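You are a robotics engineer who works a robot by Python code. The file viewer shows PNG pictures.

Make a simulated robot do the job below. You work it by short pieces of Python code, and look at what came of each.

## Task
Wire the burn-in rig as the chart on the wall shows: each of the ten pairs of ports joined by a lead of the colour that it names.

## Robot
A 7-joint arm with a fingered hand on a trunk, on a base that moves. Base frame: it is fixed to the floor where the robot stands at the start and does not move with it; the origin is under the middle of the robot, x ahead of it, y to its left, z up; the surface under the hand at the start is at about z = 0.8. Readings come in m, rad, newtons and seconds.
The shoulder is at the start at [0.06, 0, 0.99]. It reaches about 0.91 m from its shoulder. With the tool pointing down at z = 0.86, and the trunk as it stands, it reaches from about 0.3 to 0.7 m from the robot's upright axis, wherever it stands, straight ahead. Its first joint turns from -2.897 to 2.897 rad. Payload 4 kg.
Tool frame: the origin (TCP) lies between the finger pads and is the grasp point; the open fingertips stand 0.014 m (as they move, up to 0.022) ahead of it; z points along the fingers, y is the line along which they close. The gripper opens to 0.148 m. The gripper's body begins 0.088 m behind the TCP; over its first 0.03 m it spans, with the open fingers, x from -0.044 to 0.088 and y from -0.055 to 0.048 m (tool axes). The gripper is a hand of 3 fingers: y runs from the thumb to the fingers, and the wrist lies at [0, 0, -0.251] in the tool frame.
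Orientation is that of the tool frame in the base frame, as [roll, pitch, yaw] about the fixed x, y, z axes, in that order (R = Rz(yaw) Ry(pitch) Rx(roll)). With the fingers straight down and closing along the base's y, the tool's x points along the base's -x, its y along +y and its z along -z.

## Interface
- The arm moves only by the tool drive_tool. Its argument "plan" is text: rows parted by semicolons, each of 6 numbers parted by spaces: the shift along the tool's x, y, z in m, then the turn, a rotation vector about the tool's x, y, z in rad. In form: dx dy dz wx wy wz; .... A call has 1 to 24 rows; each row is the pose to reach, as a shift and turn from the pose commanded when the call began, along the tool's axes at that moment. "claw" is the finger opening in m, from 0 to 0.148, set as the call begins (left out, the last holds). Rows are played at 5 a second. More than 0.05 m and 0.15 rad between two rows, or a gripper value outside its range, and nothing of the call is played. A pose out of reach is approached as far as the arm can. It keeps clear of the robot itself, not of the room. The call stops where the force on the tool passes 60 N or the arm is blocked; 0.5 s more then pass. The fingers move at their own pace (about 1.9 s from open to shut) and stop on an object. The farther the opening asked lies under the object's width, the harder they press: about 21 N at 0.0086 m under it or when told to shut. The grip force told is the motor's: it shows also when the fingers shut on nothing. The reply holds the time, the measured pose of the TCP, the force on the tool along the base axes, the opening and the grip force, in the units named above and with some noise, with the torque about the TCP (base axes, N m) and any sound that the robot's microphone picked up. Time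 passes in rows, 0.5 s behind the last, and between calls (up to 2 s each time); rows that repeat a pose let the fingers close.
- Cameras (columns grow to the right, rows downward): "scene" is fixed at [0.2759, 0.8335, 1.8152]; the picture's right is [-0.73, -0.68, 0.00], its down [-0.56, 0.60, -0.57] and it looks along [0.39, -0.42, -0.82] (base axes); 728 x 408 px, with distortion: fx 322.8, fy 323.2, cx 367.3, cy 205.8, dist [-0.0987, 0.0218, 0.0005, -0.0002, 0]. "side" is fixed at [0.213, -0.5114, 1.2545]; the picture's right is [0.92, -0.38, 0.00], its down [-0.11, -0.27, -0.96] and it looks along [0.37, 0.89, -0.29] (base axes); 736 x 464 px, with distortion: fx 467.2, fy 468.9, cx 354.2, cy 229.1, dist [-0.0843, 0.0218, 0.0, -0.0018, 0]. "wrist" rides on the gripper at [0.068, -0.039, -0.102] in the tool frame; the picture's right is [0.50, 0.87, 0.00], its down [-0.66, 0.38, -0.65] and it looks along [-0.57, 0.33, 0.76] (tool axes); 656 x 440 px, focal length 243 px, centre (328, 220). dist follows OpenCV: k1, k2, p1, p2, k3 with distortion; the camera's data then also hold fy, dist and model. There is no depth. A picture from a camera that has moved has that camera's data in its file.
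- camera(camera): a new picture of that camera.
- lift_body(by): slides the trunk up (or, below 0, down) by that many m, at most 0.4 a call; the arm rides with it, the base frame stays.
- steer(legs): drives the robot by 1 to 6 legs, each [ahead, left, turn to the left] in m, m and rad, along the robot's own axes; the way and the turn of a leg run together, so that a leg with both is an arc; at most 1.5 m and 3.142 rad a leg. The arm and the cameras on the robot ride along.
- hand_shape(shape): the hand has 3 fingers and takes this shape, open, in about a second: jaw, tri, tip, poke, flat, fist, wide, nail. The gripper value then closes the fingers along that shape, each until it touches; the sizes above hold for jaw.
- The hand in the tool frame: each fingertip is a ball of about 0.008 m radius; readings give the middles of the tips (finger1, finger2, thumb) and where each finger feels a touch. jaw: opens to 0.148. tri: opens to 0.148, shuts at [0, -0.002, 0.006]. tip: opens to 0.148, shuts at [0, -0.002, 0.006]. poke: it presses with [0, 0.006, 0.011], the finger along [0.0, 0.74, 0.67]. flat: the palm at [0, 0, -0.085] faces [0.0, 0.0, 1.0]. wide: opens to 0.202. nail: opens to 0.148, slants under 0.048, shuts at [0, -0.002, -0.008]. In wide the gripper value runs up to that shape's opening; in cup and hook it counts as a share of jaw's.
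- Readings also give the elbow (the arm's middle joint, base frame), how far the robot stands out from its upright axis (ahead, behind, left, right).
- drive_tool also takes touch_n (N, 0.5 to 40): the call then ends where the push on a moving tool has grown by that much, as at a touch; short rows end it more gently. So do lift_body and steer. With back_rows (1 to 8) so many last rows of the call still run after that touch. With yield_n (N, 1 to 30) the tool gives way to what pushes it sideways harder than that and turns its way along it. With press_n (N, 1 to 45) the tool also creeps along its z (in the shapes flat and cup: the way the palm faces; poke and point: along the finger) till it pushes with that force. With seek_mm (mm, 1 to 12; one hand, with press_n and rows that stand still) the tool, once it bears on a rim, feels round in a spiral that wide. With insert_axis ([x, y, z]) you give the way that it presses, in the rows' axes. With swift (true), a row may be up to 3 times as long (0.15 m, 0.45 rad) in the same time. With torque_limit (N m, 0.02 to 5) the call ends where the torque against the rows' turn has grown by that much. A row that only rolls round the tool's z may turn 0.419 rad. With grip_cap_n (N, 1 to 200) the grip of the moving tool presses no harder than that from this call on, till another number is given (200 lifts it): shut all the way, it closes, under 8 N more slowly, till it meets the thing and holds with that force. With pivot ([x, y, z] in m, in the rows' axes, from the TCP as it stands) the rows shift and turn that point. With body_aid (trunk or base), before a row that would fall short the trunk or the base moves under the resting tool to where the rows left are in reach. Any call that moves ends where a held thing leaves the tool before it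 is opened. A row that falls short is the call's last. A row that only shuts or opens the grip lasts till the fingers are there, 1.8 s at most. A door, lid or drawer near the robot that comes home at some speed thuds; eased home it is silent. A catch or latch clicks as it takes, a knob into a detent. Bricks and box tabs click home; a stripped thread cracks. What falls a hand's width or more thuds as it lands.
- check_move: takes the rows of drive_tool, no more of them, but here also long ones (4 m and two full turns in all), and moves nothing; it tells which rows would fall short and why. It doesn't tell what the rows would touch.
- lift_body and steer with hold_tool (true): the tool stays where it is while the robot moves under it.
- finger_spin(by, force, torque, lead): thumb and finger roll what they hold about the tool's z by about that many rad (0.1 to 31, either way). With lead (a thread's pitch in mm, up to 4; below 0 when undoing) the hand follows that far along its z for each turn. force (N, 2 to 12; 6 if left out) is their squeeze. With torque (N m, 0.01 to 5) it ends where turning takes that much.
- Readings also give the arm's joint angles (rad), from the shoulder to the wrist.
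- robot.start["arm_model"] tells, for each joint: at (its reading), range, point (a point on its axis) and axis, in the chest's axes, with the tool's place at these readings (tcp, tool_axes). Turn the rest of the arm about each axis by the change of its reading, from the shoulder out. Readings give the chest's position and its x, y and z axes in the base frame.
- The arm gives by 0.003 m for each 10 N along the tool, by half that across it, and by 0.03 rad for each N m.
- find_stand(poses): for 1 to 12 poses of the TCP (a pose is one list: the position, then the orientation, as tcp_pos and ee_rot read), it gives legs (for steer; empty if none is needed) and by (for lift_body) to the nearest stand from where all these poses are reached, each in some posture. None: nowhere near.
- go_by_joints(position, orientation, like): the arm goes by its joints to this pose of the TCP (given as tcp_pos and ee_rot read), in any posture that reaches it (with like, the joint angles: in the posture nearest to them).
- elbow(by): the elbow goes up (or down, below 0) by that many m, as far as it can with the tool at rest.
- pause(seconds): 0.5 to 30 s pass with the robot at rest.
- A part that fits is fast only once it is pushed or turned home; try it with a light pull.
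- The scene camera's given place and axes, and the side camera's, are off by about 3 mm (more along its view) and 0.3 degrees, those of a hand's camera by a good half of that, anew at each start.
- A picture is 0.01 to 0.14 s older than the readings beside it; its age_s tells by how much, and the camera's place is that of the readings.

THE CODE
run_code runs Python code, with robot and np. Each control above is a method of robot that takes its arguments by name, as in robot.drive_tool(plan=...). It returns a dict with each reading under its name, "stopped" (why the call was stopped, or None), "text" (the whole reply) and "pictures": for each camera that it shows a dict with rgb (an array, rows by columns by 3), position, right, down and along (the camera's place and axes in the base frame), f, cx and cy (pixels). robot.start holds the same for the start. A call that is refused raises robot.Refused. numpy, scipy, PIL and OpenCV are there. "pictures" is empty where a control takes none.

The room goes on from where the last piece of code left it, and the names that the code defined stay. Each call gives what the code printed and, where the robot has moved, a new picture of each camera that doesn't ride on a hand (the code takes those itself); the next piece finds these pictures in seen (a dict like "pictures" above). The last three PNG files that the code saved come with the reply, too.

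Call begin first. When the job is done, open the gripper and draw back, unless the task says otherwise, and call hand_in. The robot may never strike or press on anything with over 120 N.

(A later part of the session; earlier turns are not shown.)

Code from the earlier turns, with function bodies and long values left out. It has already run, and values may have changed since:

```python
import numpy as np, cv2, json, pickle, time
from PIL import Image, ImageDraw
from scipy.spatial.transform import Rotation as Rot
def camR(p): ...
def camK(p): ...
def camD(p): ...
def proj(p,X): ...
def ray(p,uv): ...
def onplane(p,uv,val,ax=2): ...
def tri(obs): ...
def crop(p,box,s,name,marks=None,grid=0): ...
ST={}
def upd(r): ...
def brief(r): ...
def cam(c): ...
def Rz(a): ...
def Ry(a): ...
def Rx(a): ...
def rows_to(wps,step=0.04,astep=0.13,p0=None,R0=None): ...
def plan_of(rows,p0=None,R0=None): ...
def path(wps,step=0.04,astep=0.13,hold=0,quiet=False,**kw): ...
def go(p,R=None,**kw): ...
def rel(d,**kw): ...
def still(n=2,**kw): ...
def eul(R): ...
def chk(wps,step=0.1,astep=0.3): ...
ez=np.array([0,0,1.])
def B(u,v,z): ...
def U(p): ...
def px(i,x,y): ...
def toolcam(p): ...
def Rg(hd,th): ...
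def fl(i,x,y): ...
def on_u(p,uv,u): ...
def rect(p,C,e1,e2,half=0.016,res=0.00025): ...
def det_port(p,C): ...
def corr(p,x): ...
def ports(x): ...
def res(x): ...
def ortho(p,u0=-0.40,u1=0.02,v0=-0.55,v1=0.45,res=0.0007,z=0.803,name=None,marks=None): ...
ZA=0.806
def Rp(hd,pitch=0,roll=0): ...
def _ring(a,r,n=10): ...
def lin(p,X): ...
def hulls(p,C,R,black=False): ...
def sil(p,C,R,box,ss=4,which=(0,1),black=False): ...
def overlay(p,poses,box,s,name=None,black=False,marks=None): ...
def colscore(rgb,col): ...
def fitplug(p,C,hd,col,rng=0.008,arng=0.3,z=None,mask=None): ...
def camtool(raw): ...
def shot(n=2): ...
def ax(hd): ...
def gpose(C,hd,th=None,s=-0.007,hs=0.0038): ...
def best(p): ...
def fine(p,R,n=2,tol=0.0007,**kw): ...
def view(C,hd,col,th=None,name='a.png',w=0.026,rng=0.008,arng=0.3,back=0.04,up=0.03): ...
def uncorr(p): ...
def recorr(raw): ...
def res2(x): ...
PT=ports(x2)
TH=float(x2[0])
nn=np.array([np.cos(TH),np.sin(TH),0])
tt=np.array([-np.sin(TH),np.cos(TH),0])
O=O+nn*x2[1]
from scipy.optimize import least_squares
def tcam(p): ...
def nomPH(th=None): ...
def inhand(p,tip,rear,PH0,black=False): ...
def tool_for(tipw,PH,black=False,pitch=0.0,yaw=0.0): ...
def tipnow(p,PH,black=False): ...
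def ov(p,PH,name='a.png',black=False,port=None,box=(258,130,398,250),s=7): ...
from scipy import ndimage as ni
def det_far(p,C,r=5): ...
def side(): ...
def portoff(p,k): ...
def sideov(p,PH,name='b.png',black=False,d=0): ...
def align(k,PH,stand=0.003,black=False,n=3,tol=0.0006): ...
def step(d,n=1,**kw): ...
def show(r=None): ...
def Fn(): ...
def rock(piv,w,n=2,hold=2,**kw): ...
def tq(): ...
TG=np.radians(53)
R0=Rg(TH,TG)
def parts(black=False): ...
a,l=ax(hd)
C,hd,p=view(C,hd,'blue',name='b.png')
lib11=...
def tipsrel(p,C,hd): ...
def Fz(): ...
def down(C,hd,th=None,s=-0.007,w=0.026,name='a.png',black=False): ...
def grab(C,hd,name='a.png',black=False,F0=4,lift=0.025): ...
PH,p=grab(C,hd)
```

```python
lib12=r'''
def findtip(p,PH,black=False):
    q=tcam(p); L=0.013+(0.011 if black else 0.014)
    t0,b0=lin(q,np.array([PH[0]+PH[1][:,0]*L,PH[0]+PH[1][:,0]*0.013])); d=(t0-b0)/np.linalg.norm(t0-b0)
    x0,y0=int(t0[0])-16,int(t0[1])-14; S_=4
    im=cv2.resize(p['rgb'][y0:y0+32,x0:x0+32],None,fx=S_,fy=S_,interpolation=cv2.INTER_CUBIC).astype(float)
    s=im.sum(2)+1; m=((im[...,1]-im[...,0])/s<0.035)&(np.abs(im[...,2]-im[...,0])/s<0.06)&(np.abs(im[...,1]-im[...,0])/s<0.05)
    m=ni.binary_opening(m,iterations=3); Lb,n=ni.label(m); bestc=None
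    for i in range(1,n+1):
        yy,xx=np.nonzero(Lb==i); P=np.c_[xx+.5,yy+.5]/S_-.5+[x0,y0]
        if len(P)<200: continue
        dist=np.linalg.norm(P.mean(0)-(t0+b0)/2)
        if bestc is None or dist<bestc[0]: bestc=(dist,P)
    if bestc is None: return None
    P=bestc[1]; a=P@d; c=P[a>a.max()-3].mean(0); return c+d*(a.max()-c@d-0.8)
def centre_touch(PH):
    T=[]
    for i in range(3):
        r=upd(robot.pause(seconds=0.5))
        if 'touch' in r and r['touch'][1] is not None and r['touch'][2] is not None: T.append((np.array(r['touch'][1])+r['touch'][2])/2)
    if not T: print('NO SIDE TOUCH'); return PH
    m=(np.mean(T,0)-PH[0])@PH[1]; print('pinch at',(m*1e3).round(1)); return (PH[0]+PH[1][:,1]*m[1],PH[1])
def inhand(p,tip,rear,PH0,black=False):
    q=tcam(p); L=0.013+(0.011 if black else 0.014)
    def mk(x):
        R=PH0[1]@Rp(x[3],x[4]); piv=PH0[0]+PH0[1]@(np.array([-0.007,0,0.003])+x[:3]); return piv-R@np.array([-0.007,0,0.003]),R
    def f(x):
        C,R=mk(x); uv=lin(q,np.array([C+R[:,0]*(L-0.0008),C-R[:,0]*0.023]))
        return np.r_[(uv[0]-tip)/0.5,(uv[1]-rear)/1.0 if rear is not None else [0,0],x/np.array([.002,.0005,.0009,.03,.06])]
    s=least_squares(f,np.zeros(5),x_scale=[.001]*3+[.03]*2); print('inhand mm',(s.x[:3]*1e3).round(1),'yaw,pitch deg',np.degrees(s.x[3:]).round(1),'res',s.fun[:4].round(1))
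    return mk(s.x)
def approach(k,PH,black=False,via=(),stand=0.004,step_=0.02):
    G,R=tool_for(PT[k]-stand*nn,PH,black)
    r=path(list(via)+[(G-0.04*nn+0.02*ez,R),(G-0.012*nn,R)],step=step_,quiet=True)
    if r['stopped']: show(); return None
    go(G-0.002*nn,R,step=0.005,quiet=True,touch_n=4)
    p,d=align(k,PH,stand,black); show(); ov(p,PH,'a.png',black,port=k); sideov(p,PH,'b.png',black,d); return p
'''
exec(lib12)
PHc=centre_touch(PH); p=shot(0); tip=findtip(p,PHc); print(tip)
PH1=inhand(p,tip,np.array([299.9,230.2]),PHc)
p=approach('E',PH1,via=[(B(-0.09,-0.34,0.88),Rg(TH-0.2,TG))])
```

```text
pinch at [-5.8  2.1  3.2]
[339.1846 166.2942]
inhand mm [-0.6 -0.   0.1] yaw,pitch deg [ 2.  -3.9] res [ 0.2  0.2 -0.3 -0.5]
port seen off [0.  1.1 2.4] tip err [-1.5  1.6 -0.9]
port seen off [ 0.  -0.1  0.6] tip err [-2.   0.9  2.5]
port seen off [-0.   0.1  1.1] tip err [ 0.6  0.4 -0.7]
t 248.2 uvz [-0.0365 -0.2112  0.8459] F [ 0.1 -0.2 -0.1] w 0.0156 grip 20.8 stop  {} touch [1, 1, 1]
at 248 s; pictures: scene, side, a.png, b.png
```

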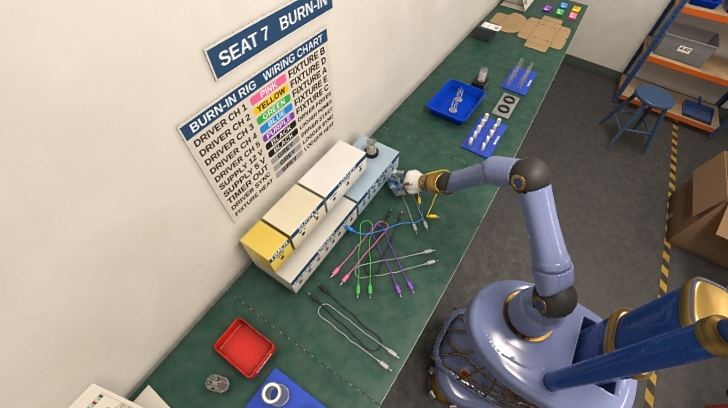

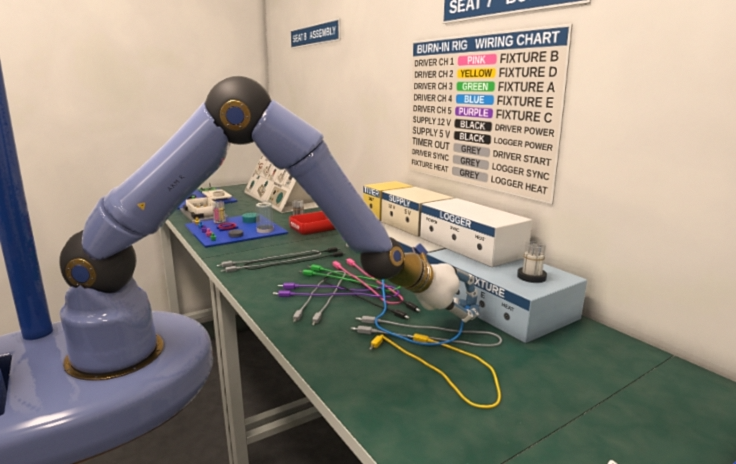

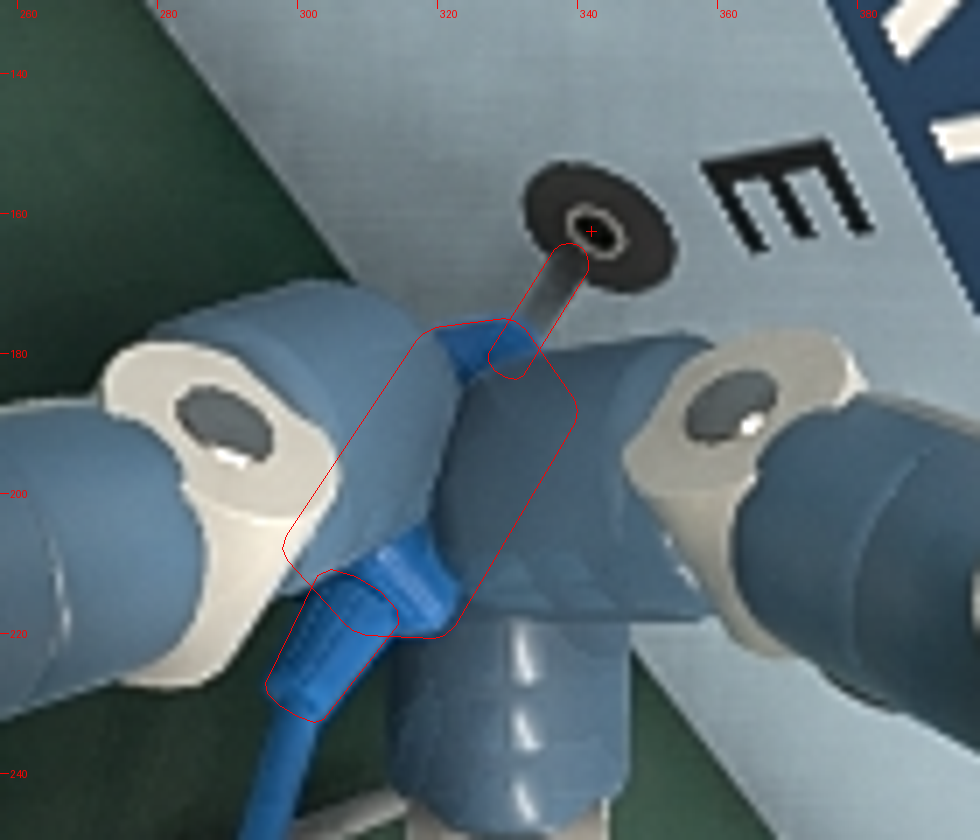

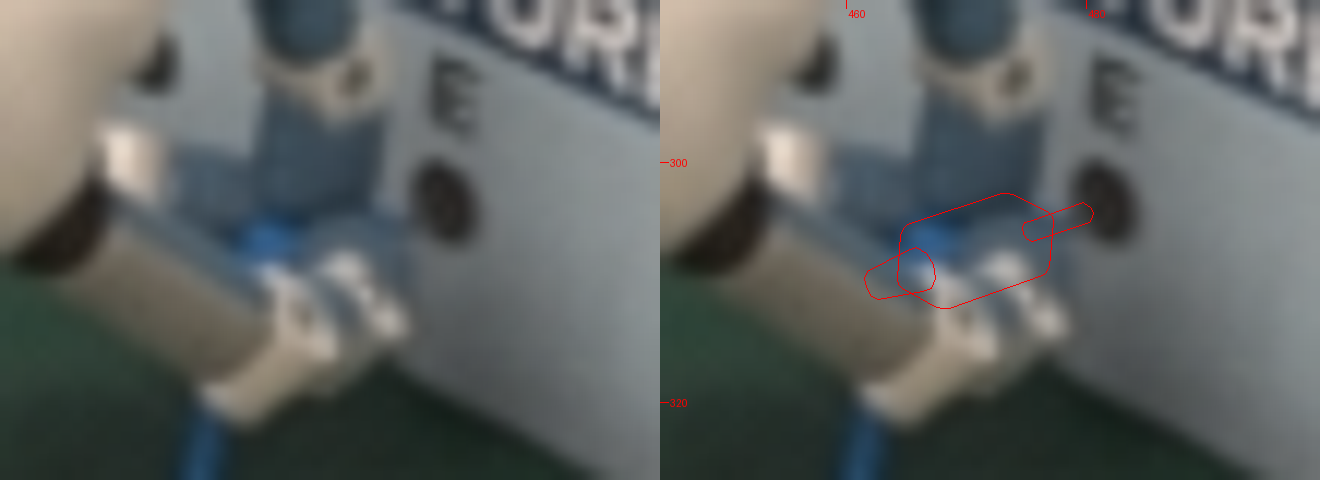

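```python
lib13=r'''
def align(k,PH,stand=0.003,black=False,n=3,tol=0.0006):
    for i in range(n):
        p=shot(); d=portoff(p,k); r_=PT[k]-p['position']; w=np.cross(nn,r_); w/=np.linalg.norm(w); w2=np.cross(w,nn)
        ec=tipnow(p,PH,black)-(PT[k]-stand*nn); er=ec+p['rp']-p['tp']
        e=w*((ec-d)@w)+w2*((ec+er)@w2/2)+nn*((ec+er)@nn/2)
        print('port seen off',(U(O+d)*1e3).round(1),'tip err',(U(O+e)*1e3).round(1))
        if abs(e@w)<tol and abs(e@w2)<tol*1.4 and abs(e@nn)<0.002 or i==n-1: break
        step(-e*0.9,1)
    return p,w*(d@w)
def depth(k,PH,black=False):
    L=0.013+(0.011 if black else 0.014); return (ST['p']+ST['R']@(PH[0]+PH[1][:,0]*L)-PT[k])@nn*1e3
def Fv(): r=ST['r']; return np.round([np.dot(r.get('mean force',r['contact_force']),a) for a in (nn,tt,ez)],1)
def push(k,PH,black=False,fmax=26,n=26):
    log=[]; res='limit'
    for i in range(n):
        dp=depth(k,PH,black); F=Fv(); dd=nn*(0.002 if -F[0]<8 else 0.0015)
        if dp>2: dd=dd+np.clip(tt*F[1]+ez*F[2],-4,4)*0.00012*(np.hypot(F[1],F[2])>1.5)
        r=step(dd,1); F=Fv(); dp=depth(k,PH,black); log.append(f"{dp:.1f}:{F[0]:.0f},{F[1]:.0f},{F[2]:.0f}"+(f" [{r['heard']}]" if 'heard' in r else ''))
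        if 'heard' in r and ('snap' in str(r['heard']) or 'click' in str(r['heard'])): res='snap'; break
        if r['stopped']: res='stopped '+r['stopped']; break
        if dp<2.5 and -F[0]>6.5: res='blocked at face'; break
        if -F[0]>fmax: res='force'; break
        if dp>19: res='deep'; break
    print(res,' | '.join(log),'w',ST['r']['width']); return res
def release(k,black=False):
    for i in range(8):
        F=-Fv()[0]
        if F<3: break
        step(-nn*min(0.006,F*0.0003+0.0005),1)
    show()
    step(-nn*0.007,4,claw=0.023); show()
    step(-nn*0.012+ez*0.022,4); show()
    step(-nn*0.02+ez*0.012,2); return seat(k,black)
def seat(k,black=False,name='a.png'):
    p=shot(); C=PT[k]-0.013*nn; c=proj(p,C).astype(int); box=(c[0]-50,c[1]-40,c[0]+50,c[1]+40)
    i1=overlay(p,[(C,Rp(TH))],box,6,None,black=black)
    b=side(); c=proj(b,C).astype(int); i2=overlay(b,[(C,Rp(TH))],(c[0]-30,c[1]-24,c[0]+30,c[1]+24),10,None,black=black)
    Image.fromarray(np.hstack([np.array(i1),np.array(i2)])).save(name); return p
'''
exec(lib13)
p,d=align('E',PH1,0.004)
res=push('E',PH1); p=shot(0); ov(p,PH1,'b.png',port='E')
```

```text
port seen off [ 0.  -0.1  1.1] tip err [ 0.2  0.9 -0.1]
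port seen off [0.  0.9 2.1] tip err [1.4 0.1 0.7]
blocked at face -1.2:-1,-0,-1 | -0.7:-6,0,1 | -0.9:-10,2,2 w 0.0151
at 253 s; pictures: scene, side, b.png
```

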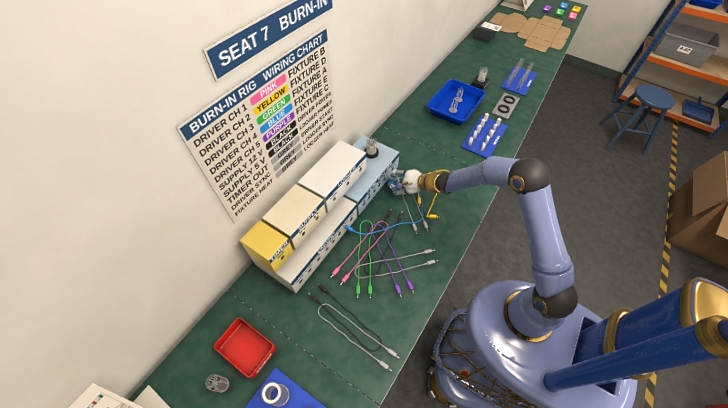

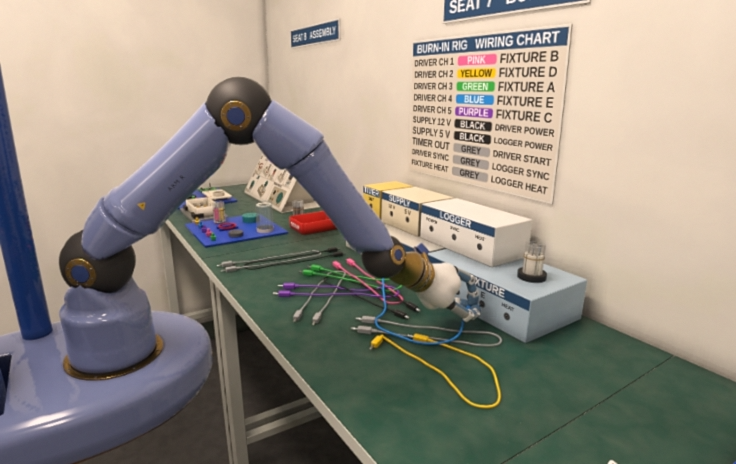

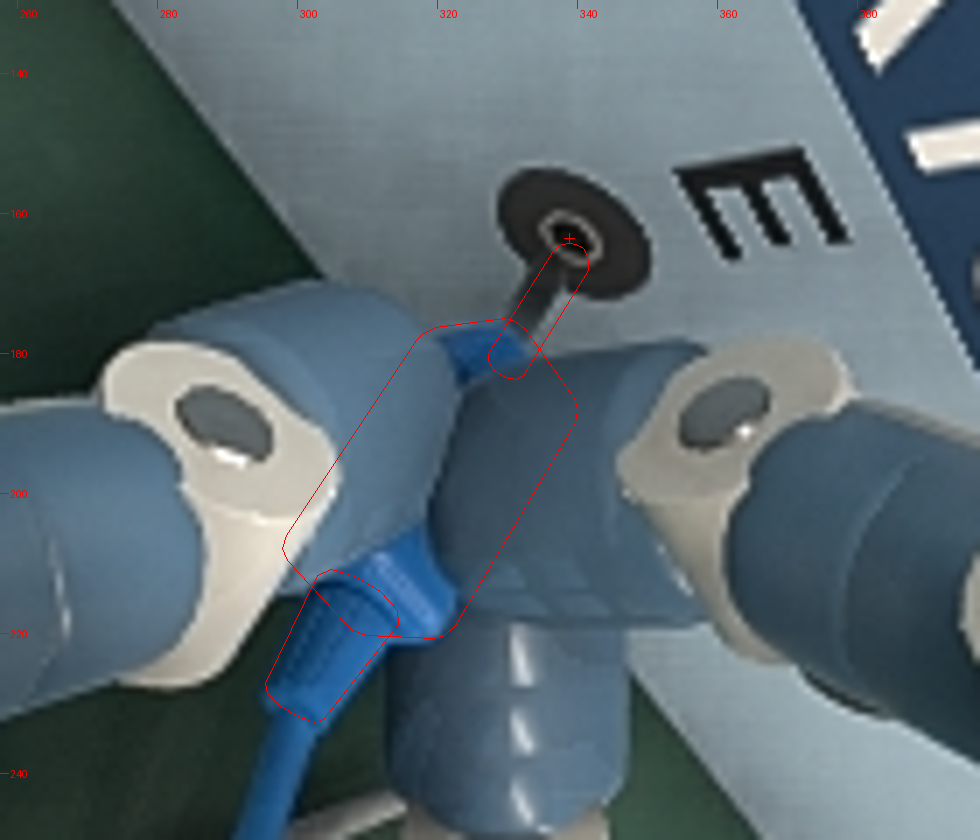

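```python
def facepic(p,k,name='a.png',half=0.016):
    d=portoff(p,k); im,g=rect(p,PT[k]+d,-tt,-ez,half=half,res=0.00005)
    im=Image.fromarray(np.clip(im.astype(float)*1.8,0,255).astype(np.uint8)); D_=ImageDraw.Draw(im); n=im.width
    for j in range(-14,15,2):
        D_.line([n/2+j*20,n/2-3,n/2+j*20,n/2+3],fill='red'); D_.line([n/2-3,n/2+j*20,n/2+3,n/2+j*20],fill='red')
    im.save(name)
facepic(p,'E'); print(U(p['position'])-U(PT['E']))
```

```text
[-0.0955  0.0709  0.1006]
at 253 s; pictures: a.png
```

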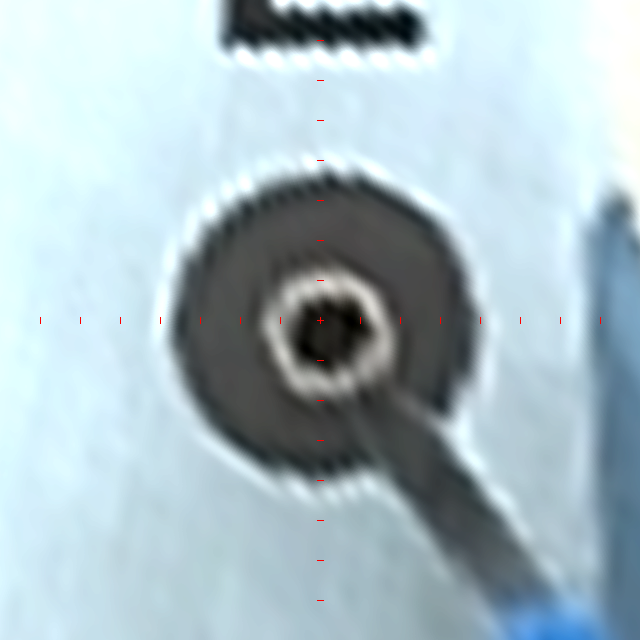

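```python
step(-nn*0.012,4); p=shot(); show(); ov(p,PH1,'b.png',port='E')
```

```text
t 255.3 uvz [-0.0415 -0.2113  0.8468] F [ 0.3 -0.2 -0.2] w 0.0145 grip 21.0 stop  {} touch [1, 1, 1]
at 255 s; pictures: scene, side, b.png
```

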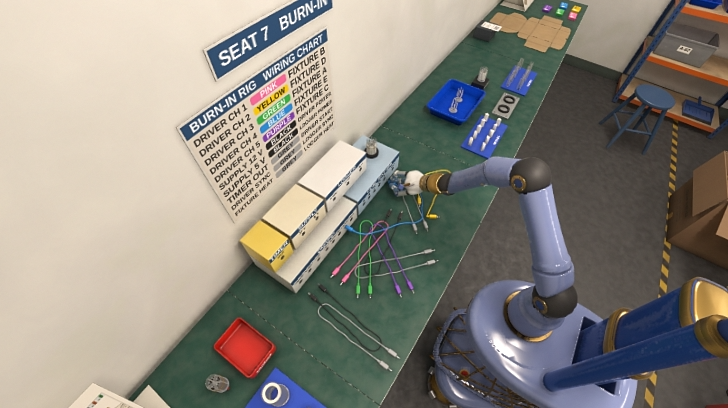

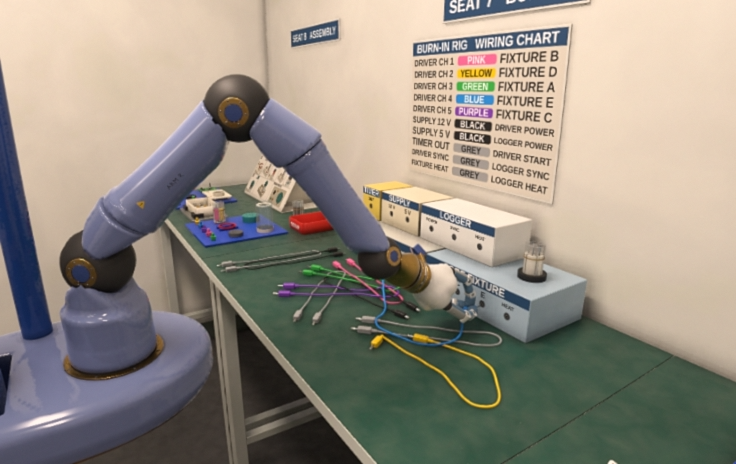

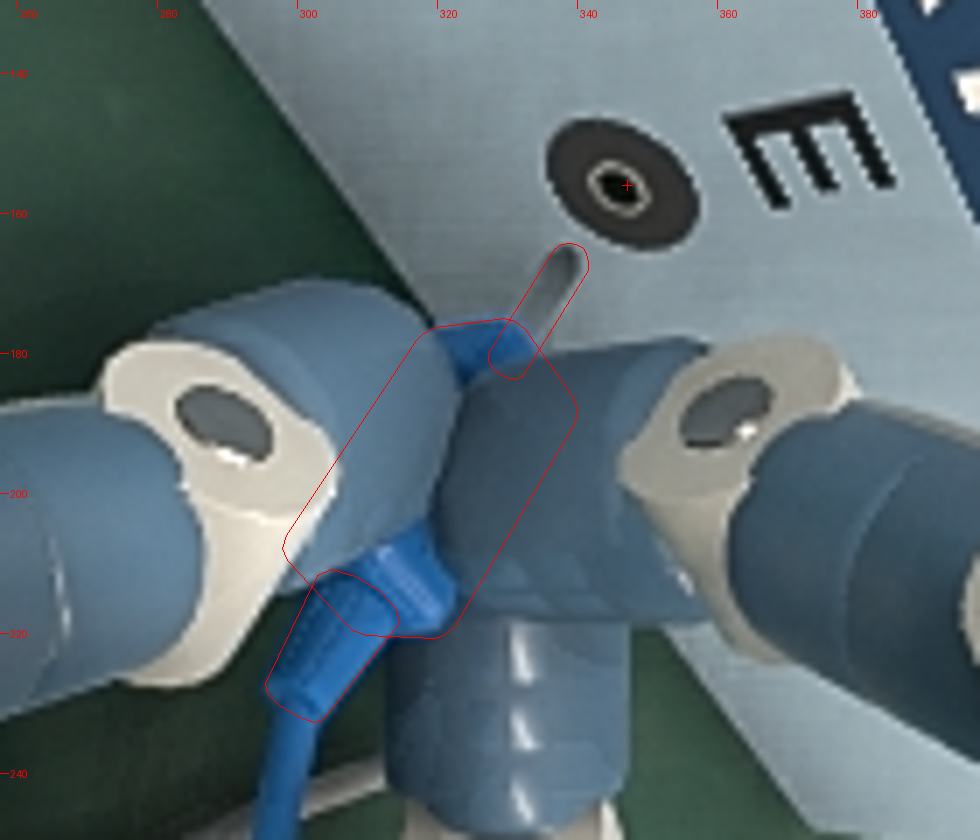

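```python
lib14=r'''
def onface(p,uv,k):
    d=ray(p,uv);o=p['position']; return o+d*((PT[k]-o)@nn)/(d@nn)
def enter(k,PH,black=False,tries=4,maxd=4.0):
    L=0.013+(0.011 if black else 0.014)
    for i in range(tries):
        dp=depth(k,PH,black); n=int(np.ceil((maxd-dp)/0.7))
        r=step(nn*(maxd-dp)*1e-3,n,touch_n=2.5)
        still(2); dp=depth(k,PH,black); F=Fv()
        if dp>2.2: print('entered',round(dp,1),F); return True
        p=shot(0); d=portoff(p,k); uv=proj(p,tipnow(p,PH,black)); e=onface(p,uv,k)-(PT[k]+d)
        print('touch at depth',round(dp,1),F,'miss v,z',(U(O+e)*1e3).round(1)[1:])
        if np.linalg.norm(e)<0.001 and dp>-1:
            for j in range(3):
                step(nn*0.001,1); 
                if -Fv()[0]>6: break
            dp=depth(k,PH,black); print(' pressed',round(dp,1),Fv())
            if dp>2.2: return True
            step(-nn*0.002,1)
        if i==tries-1: break
        step(-nn*0.003,1); step(-np.clip(e,-0.003,0.003),1)
    return False
'''
exec(lib14)
p,d=align('E',PH1,0.004)
ok=enter('E',PH1); p=shot(0); ov(p,PH1,'b.png',port='E')
```

```text
port seen off [ 0.  -0.1 -0.6] tip err [-5.1  0.5 -0.1]
port seen off [-0.   0.6  0.4] tip err [-0.6 -0.4 -1.1]
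port seen off [-0.  -0.4 -1.4] tip err [-2.1 -1.1 -1.1]
touch at depth -1.9 [-1.4  0.2  0. ] miss v,z [-2. -2.]
entered 2.2 [0.3 0.3 0.5]
at 268 s; pictures: scene, side, b.png
```

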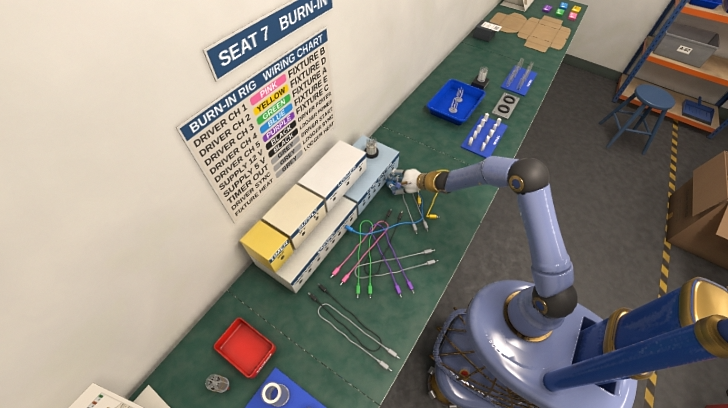

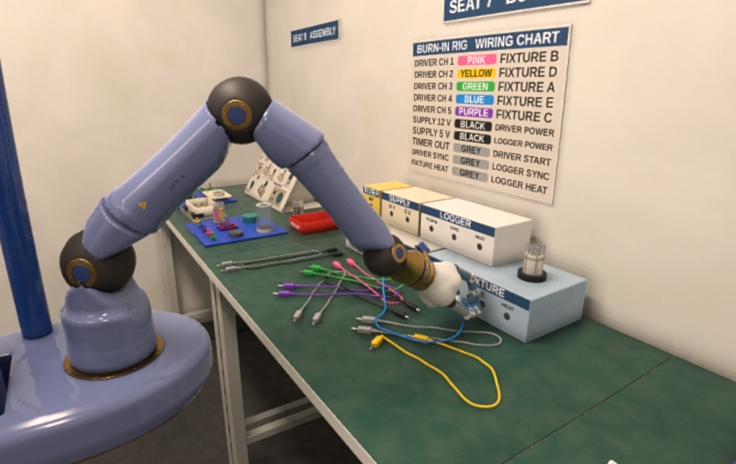

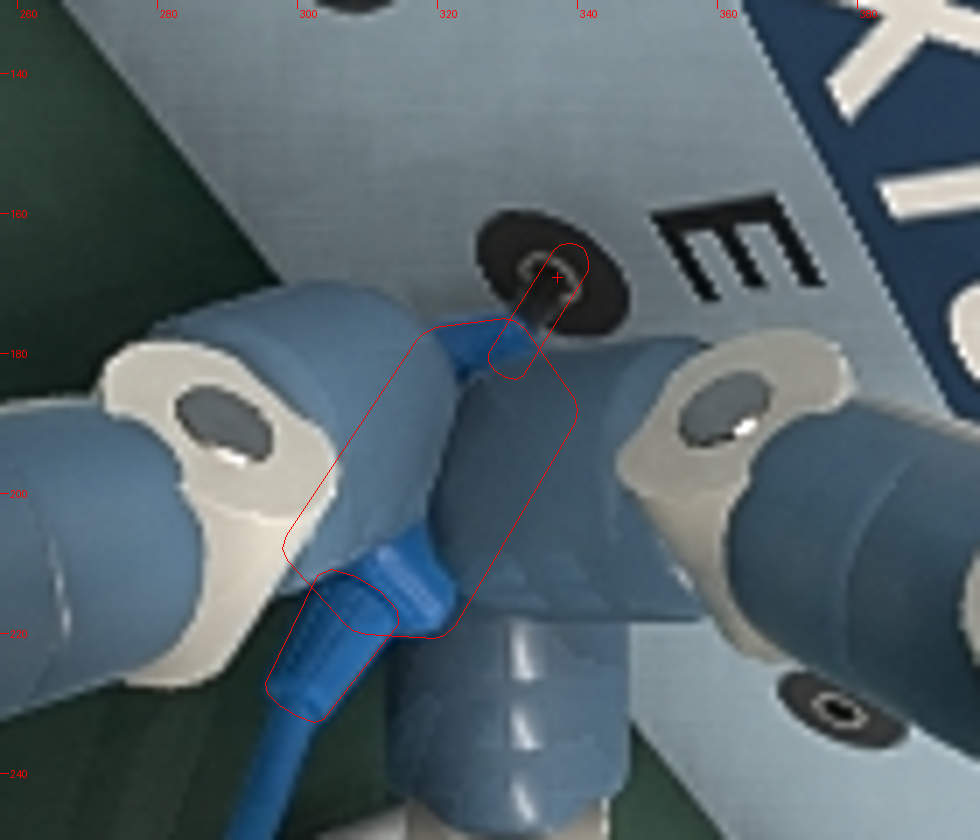

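```python
res=push('E',PH1); p=shot(0); ov(p,PH1,'b.png',port='E')
if res=='snap': release('E')
```

```text
snap 2.5:-2,0,1 | 4.2:-2,1,0 | 4.8:-2,1,1 | 6.1:-6,1,2 | 6.9:-9,2,1 | 7.6:-10,0,1 | 8.0:-11,-1,-0 | 8.9:-14,-0,1 | 13.4:-12,-0,1 [snap] w 0.0161
t 276.0 uvz [-0.0193 -0.2099  0.8477] F [ 1.  -2.1  2. ] w 0.016 grip 21.3 stop  {} touch [1, 1, 1]
t 277.2 uvz [-0.0294 -0.209   0.8498] F [-0.8  0.3 -0.2] w 0.0205 grip 0.1 stop  {} touch [0, 1, 0]
t 278.5 uvz [-0.0409 -0.2099  0.8708] F [0.2 0.6 0.4] w 0.0228 grip 0.0 stop  {} touch []
at 280 s; pictures: scene, side, b.png, a.png
```

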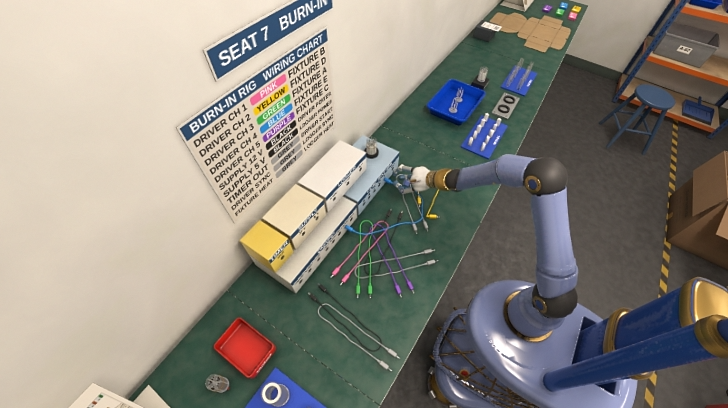

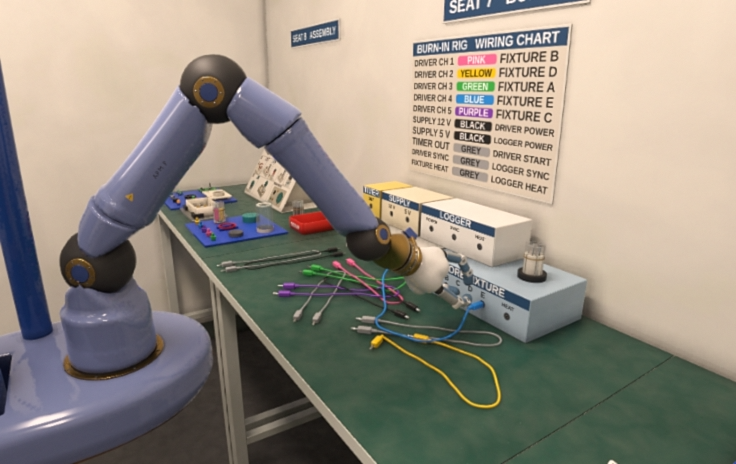

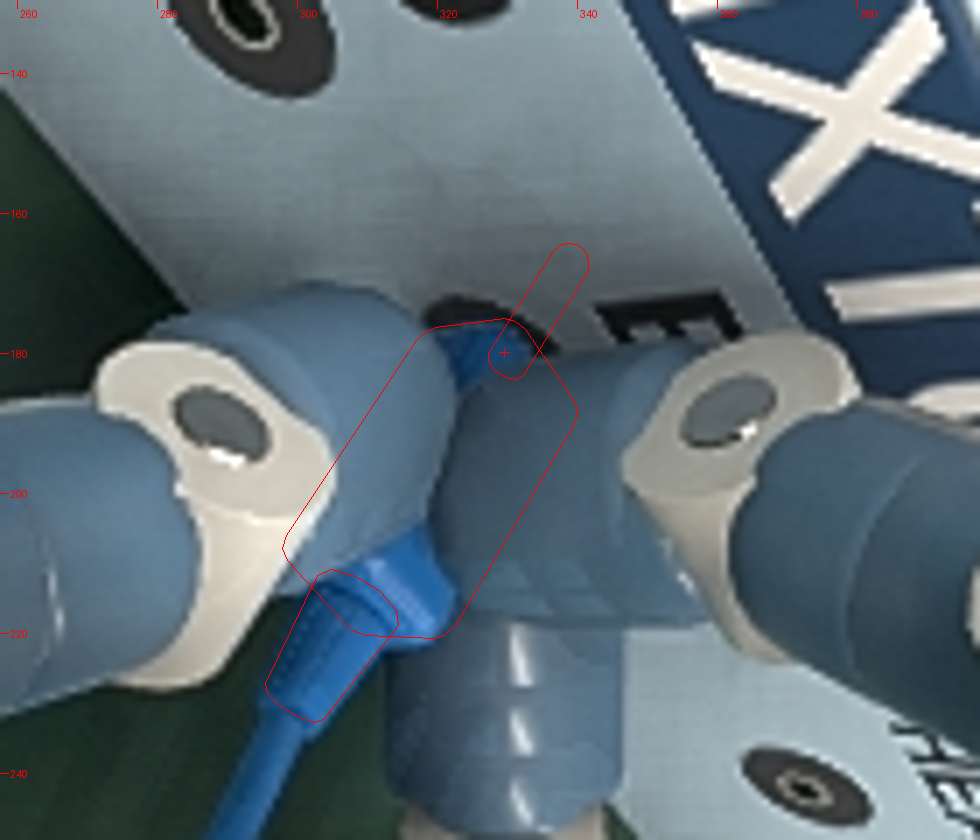

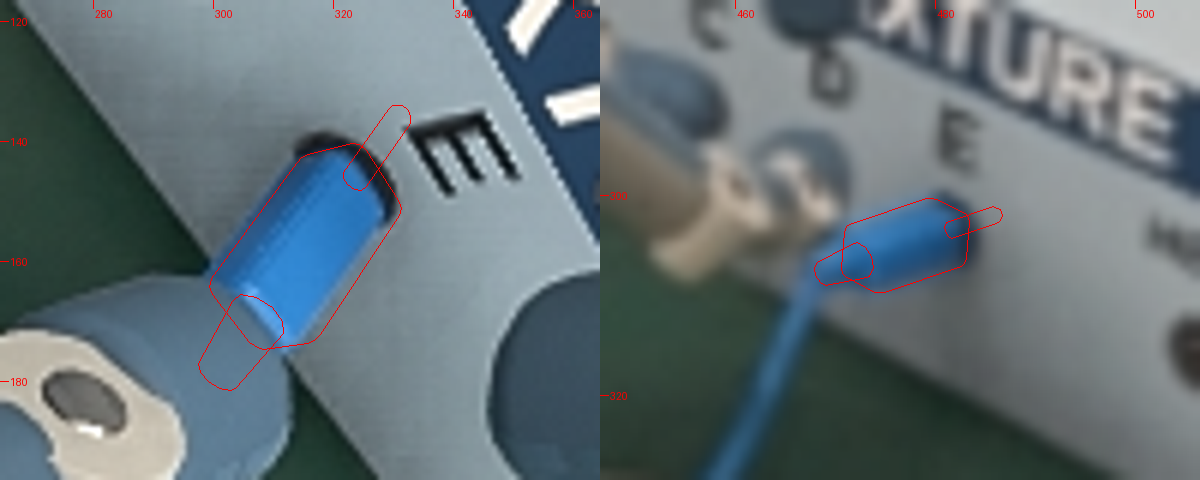

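```python
def park(name='a.png'):
    p_=U(ST['p'])
    path([(B(min(p_[0],-0.1),p_[1],max(p_[2],0.98)),None),(B(-0.25,-0.40,1.02),Rg(TH-0.3,0.6))],quiet=True); show()
    ortho(cam('scene'),name=name,v0=-0.5,v1=0.42)
park()
crop(cam('side'),(200,220,560,440),4,'b.png')
```

```text
t 282.4 uvz [-0.2493 -0.4003  1.0209] F [0.3 0.5 0.3] w 0.0237 grip 0.1 stop  {} touch []
at 282 s; pictures: scene, side, a.png, b.png
```

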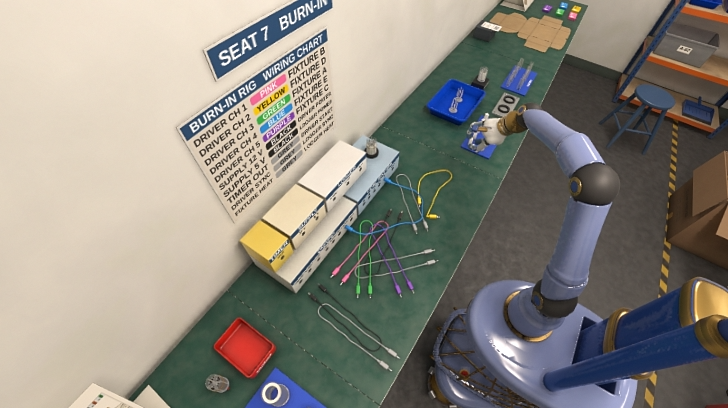

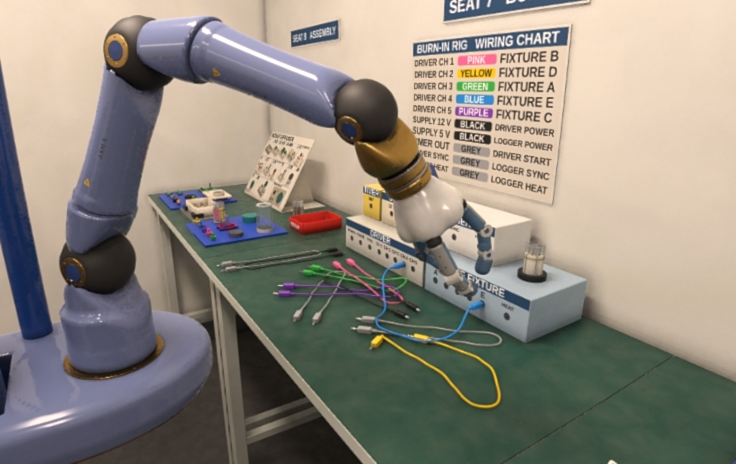

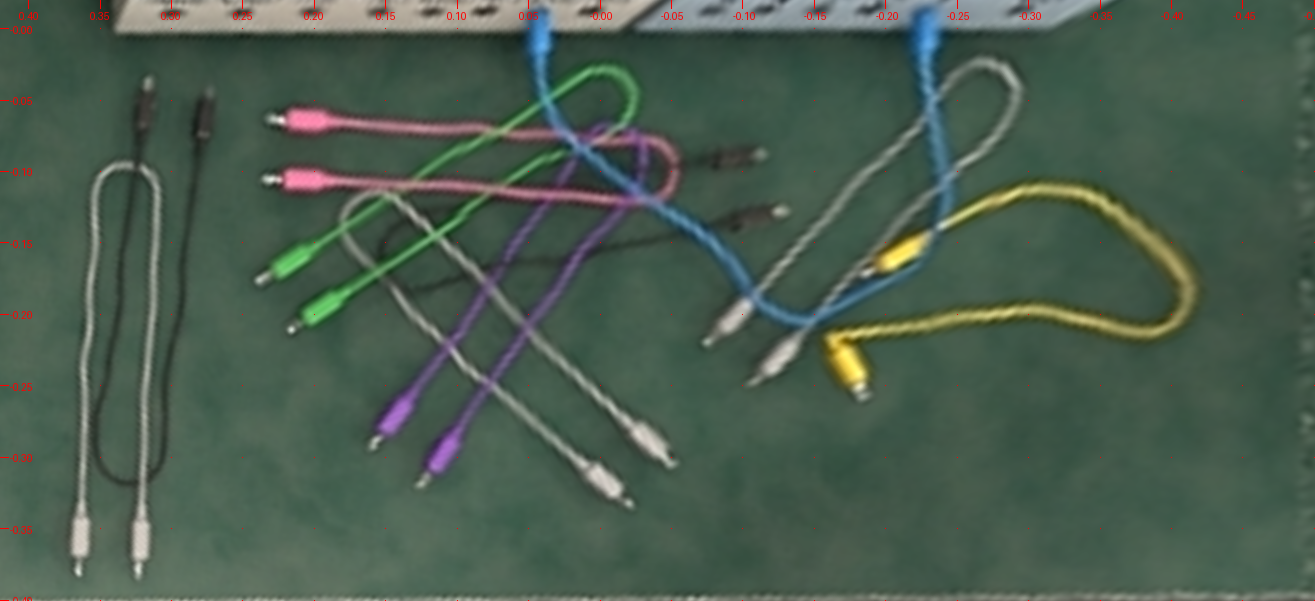

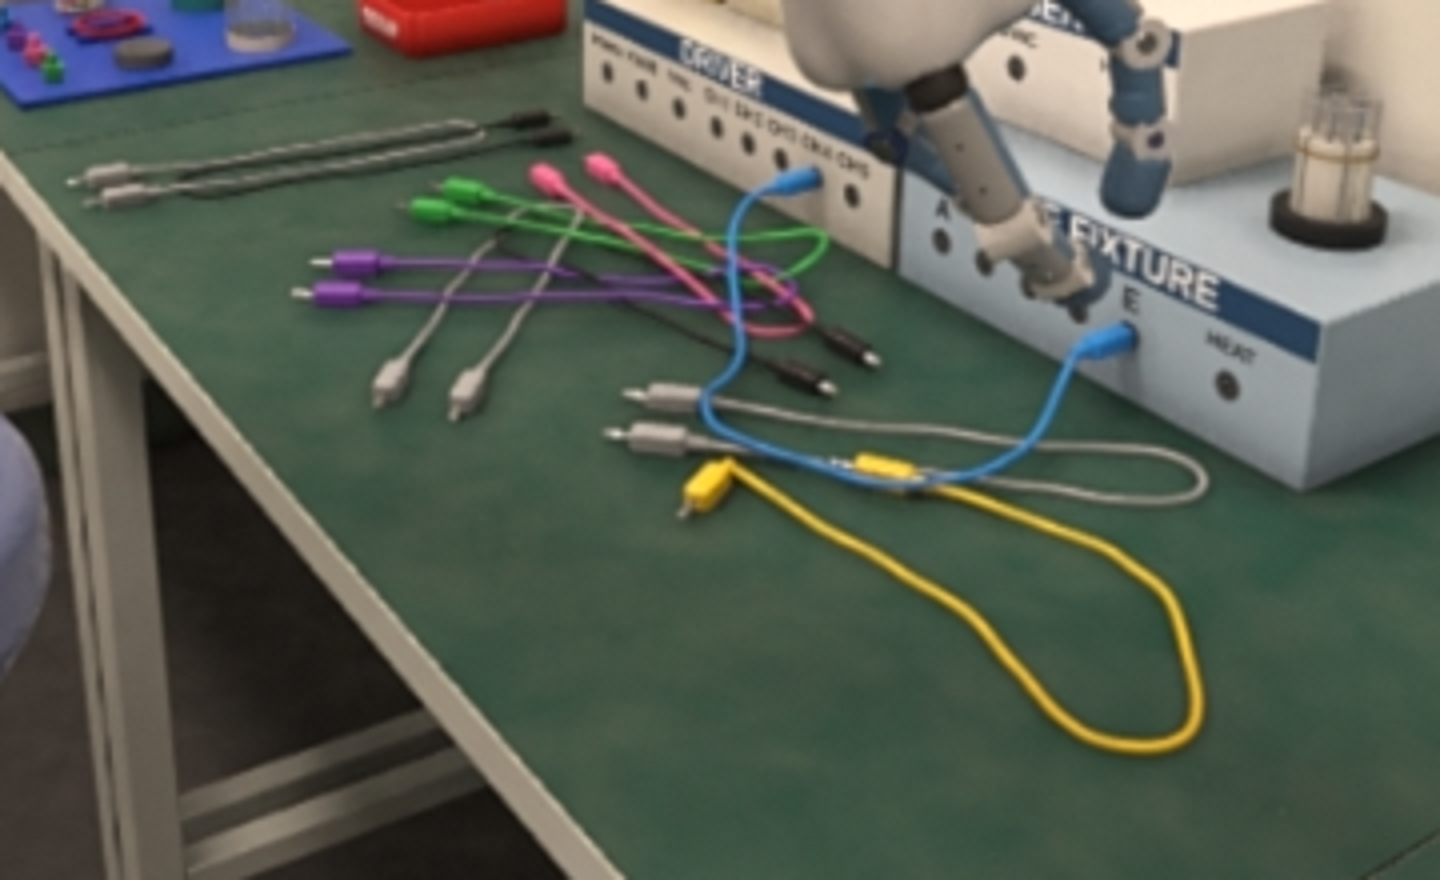

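```python
r=upd(robot.lift_body(by=0.13)); print(r['joint angles'],r['trunk travel left (down, up)'],U(r['chest position']))
AM=robot.start['arm_model']; AQ=np.array(AM['at']); AP=np.array(AM['point']); AA=np.array(AM['axis']); AA/=np.linalg.norm(AA,axis=1)[:,None]; AR=np.array(AM['range'])
def fk(q,chest=None,CA=None):
    chest=np.array(ST['r']['chest position']) if chest is None else chest; CA=np.array(ST['r']['chest axes']).T if CA is None else CA
    R=CA.copy(); t=chest.copy(); pts=[];axs=[]
    for i in range(7):
        pts.append(R@AP[i]+t); axs.append(R@AA[i]); Q=Rot.from_rotvec(AA[i]*(q[i]-AQ[i])).as_matrix()
        t=t+R@(AP[i]-Q@AP[i]); R=R@Q
    return R@np.array(AM['tcp'])+t,R@np.array(AM['tool_axes']).T,np.array(pts),np.array(axs)
print(fk(np.array(r['joint angles']))[0],ST['p'])
def ik(p,R,q0,chest=None,CA=None,it=60):
    q=np.array(q0,float)
    for i in range(it):
        P,Rt,pts,axs=fk(q,chest,CA); e=np.r_[p-P,Rot.from_matrix(R@Rt.T).as_rotvec()*.3]
        J=np.vstack([np.cross(axs,P-pts).T,axs.T*.3]); Ji=J.T@np.linalg.inv(J@J.T+1e-4*np.eye(6))
        g=np.zeros(7); g[2]=-0.3*q[2]
        dq=Ji@e+(np.eye(7)-Ji@J)@g; q=np.clip(q+dq*min(1,0.3/np.abs(dq).max()),AR[:,0],AR[:,1])
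        if np.abs(dq).max()<2e-3: break
    return q,np.linalg.norm(e)
def sim(wps,q0=None,dv=0,du=0):
    q=np.array(ST['r']['joint angles']) if q0 is None else q0; ch=np.array(ST['r']['chest position'])+dv*tt+du*nn; pa,Ra=ST['p']+dv*tt+du*nn,ST['R']
    for p,R in wps:
        mx=0
        for pi,Ri in rows_to([(p,R)],0.04,0.1,pa,Ra): q,e=ik(pi,Ri,q,ch); mx=max(mx,e)
        pa,Ra=p,R; print(q.round(2),'err',round(mx,4),'wrist',U(fk(q,ch)[2][5]).round(3))
    return q
C=B(-0.2022,-0.098,ZA); hd=TH+np.radians(135.5); G,R=gpose(C,hd)
wps=[(B(-0.22,-0.15,1.0),Rg(TH+0.5,0.3)),(G+0.15*ez,Rg(hd,0.3)),(G+0.05*ez,R),(G,R),(G+0.12*ez,R),(B(-0.2,-0.15,0.94),Rg(TH+1.2,TG)),(B(-0.04,-0.276,0.85),R0)]
for dv in (0,-0.2,-0.35): print(dv); sim(wps,dv=dv)
print(chk(wps,0.2,0.45))
```

```text
[0.85, 0.304, -0.093, 1.611, 0.531, 0.785, 0.127] [-0.556, 0.034] [-0.7213 -0.0011  1.1216]
[ 0.5703 -0.0438  1.1517] [ 0.5696 -0.0443  1.1502]
0
[ 0.48  0.36  0.01  1.93  0.37  0.71 -0.17] err 0.0 wrist [-0.285 -0.185  1.239]
[ 0.31  0.71  0.01  1.43  0.14  1.27 -1.66] err 0.0 wrist [-0.144 -0.155  1.209]
[ 0.4   1.53  0.01  0.4   0.35  2.01 -1.67] err 0.0252 wrist [-0.054 -0.244  1.021]
[ 0.4   1.59 -0.    0.43  0.35  1.99 -1.7 ] err 0.0419 wrist [-0.064 -0.241  0.975]
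[ 0.4   1.35  0.03  0.56  0.34  2.01 -1.65] err 0.0342 wrist [-0.054 -0.244  1.091]
[ 0.72  0.85 -0.01  1.59  0.91  1.28 -1.41] err 0.0047 wrist [-0.273 -0.337  1.091]
[ 0.6   1.04  0.01  1.58  2.13  0.54 -1.53] err 0.0011 wrist [-0.24  -0.276  1.001]
-0.2
[-0.02  0.25  0.01  2.09  0.25  0.54  0.39] err 0.0 wrist [-0.285 -0.185  1.239]
[-0.07  0.65  0.01  1.53  0.24  1.16 -1.35] err 0.0 wrist [-0.144 -0.155  1.209]
[ 0.09  1.25  0.01  0.98  0.54  1.67 -1.55] err 0.0 wrist [-0.054 -0.243  1.021]
[ 0.08  1.38  0.    0.89  0.54  1.65 -1.57] err 0.0 wrist [-0.054 -0.243  0.971]
[ 0.08  1.11  0.    1.04  0.55  1.75 -1.51] err 0.0 wrist [-0.054 -0.243  1.091]
[ 0.36  0.66  0.01  2.02  1.27  0.98 -1.53] err 0.0009 wrist [-0.273 -0.337  1.091]
[ 0.17  0.92 -0.03  1.9   2.86  0.61 -1.96] err 0.0058 wrist [-0.24  -0.276  1.001]
-0.35
[-0.39  0.34  0.01  1.96  0.04  0.54  0.93] err 0.0 wrist [-0.285 -0.185  1.239]
[-0.34  0.75  0.01  1.36  0.29  1.18 -1.08] err 0.0 wrist [-0.144 -0.155  1.209]
[-0.16  1.29  0.01  0.92  0.7   1.59 -1.37] err 0.0 wrist [-0.054 -0.243  1.021]
[-0.16  1.41  0.    0.82  0.7   1.57 -1.39] err 0.0 wrist [-0.054 -0.243  0.971]
[-0.16  1.14  0.    0.98  0.71  1.65 -1.32] err 0.0 wrist [-0.054 -0.243  1.091]
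[-0.01  0.63  0.01  2.11  1.64  0.82 -1.58] err 0.0 wrist [-0.273 -0.337  1.091]
[-0.56  1.   -0.49  1.91  2.86  0.58 -1.56] err 0.0776 wrist [-0.243 -0.278  1.   ]
would fall short: row 10, 11 (row 10: joint 6 at its end (1 is at the shoulder); short by 0.031 m and 0.0 rad; another posture of the arm reaches the last pose; with body_aid the robot looks for a place from which the rows are in reach)
fingertips at the last pose, as now bent (base frame): [[0.772, 0.114, 0.862], [0.756, 0.096, 0.838], [0.752, 0.128, 0.838]]
at 285 s; pictures: scene, side
```

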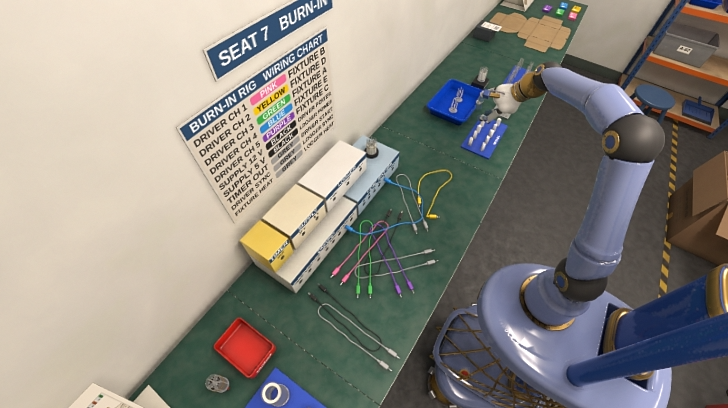

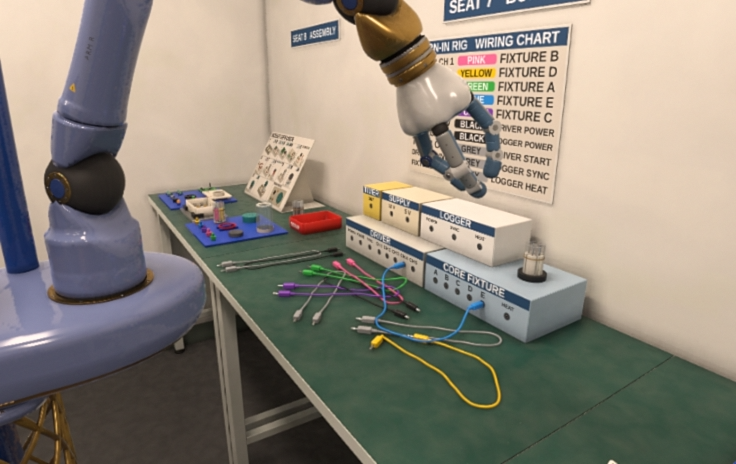

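```python
lib15=r'''
def basepos():
    x,y,h=ST['r']['robot x, y, heading']; return U([x,y,0])[:2],h
def base_to(v,u=-0.70,hold=False):
    (u0,v0),h=basepos(); d=(u-u0)*nn+(v-v0)*tt; a,l=ax(h)
    kw=dict(hold_tool=True) if hold else {}
    r=upd(robot.steer(legs=[[float(d@a),float(d@l),float(TH-h) if abs(TH-h)>0.01 else 0.0]],**kw)); print('base',basepos(),r['stopped'])
def cur_hd():
    e3=ST['R']@np.array([np.cos(np.pi/6),np.sin(np.pi/6),0]); l=np.cross(e3,ST['R'][:,2]); return np.arctan2(-l[0],l[1]),np.arccos(-ST['R'][2,2])
def wrapr(a): return (a+np.pi)%(2*np.pi)-np.pi
HD=[None]
def swing(p1,hd1,th1,thm=0.3,hd0=None):
    """waypoints: un-tilt, yaw, tilt; headings unwrapped relative to TH"""
    h0,t0=cur_hd(); h0=TH+wrapr(h0-TH) if hd0 is None else hd0; p0=ST['p']; W=[]
    if abs(hd1-h0)<0.7: return [(p1,Rg(hd1,th1))]
    W.append((p0*.8+p1*.2,Rg(h0,thm))); n=int(np.ceil(abs(hd1-h0)/0.8))
    for i in range(1,n+1): f=.2+.6*i/n; W.append((p0*(1-f)+p1*f,Rg(h0+(hd1-h0)*i/n,thm)))
    W.append((p1,Rg(hd1,th1))); return W
def jj(): r=ST['r']; print('q',r['joint angles'],'elbow',U(r['elbow']).round(2))
'''
exec(lib15)
go(B(-0.25,-0.05,1.05),Rg(TH,0.4),quiet=True)
base_to(-0.2)
G,R=gpose(C,hd); W=swing(G+0.1*ez,hd,TG)+[(G+0.04*ez,R)]
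print(chk(W+[(G,R)],0.2,0.45)); sim(W+[(G,R)])
```

```text
base (array([-0.7044, -0.2019]), 0.167) None
every row is in reach
fingertips at the last pose, as now bent (base frame): [[0.559, 0.267, 0.832], [0.583, 0.27, 0.808], [0.564, 0.244, 0.809]]
[0.07 0.12 0.01 2.17 0.02 0.54 0.98] err 0.0 wrist [-0.299 -0.221  1.262]
[ 0.13  0.25  0.01  2.1   0.39  0.64 -0.15] err 0.0 wrist [-0.271 -0.244  1.236]
[ 0.1   0.43  0.01  1.91  0.39  0.87 -0.87] err 0.0 wrist [-0.211 -0.237  1.21 ]
[-0.02  0.62  0.01  1.68  0.24  1.07 -1.42] err 0.0 wrist [-0.151 -0.185  1.185]
[ 0.08  1.08  0.01  1.17  0.54  1.66 -1.56] err 0.0 wrist [-0.054 -0.243  1.071]
[ 0.08  1.21  0.    1.11  0.54  1.6  -1.6 ] err 0.0 wrist [-0.054 -0.243  1.011]
[ 0.08  1.3   0.    1.05  0.54  1.58 -1.62] err 0.0 wrist [-0.054 -0.243  0.971]
at 289 s; pictures: scene, side
```

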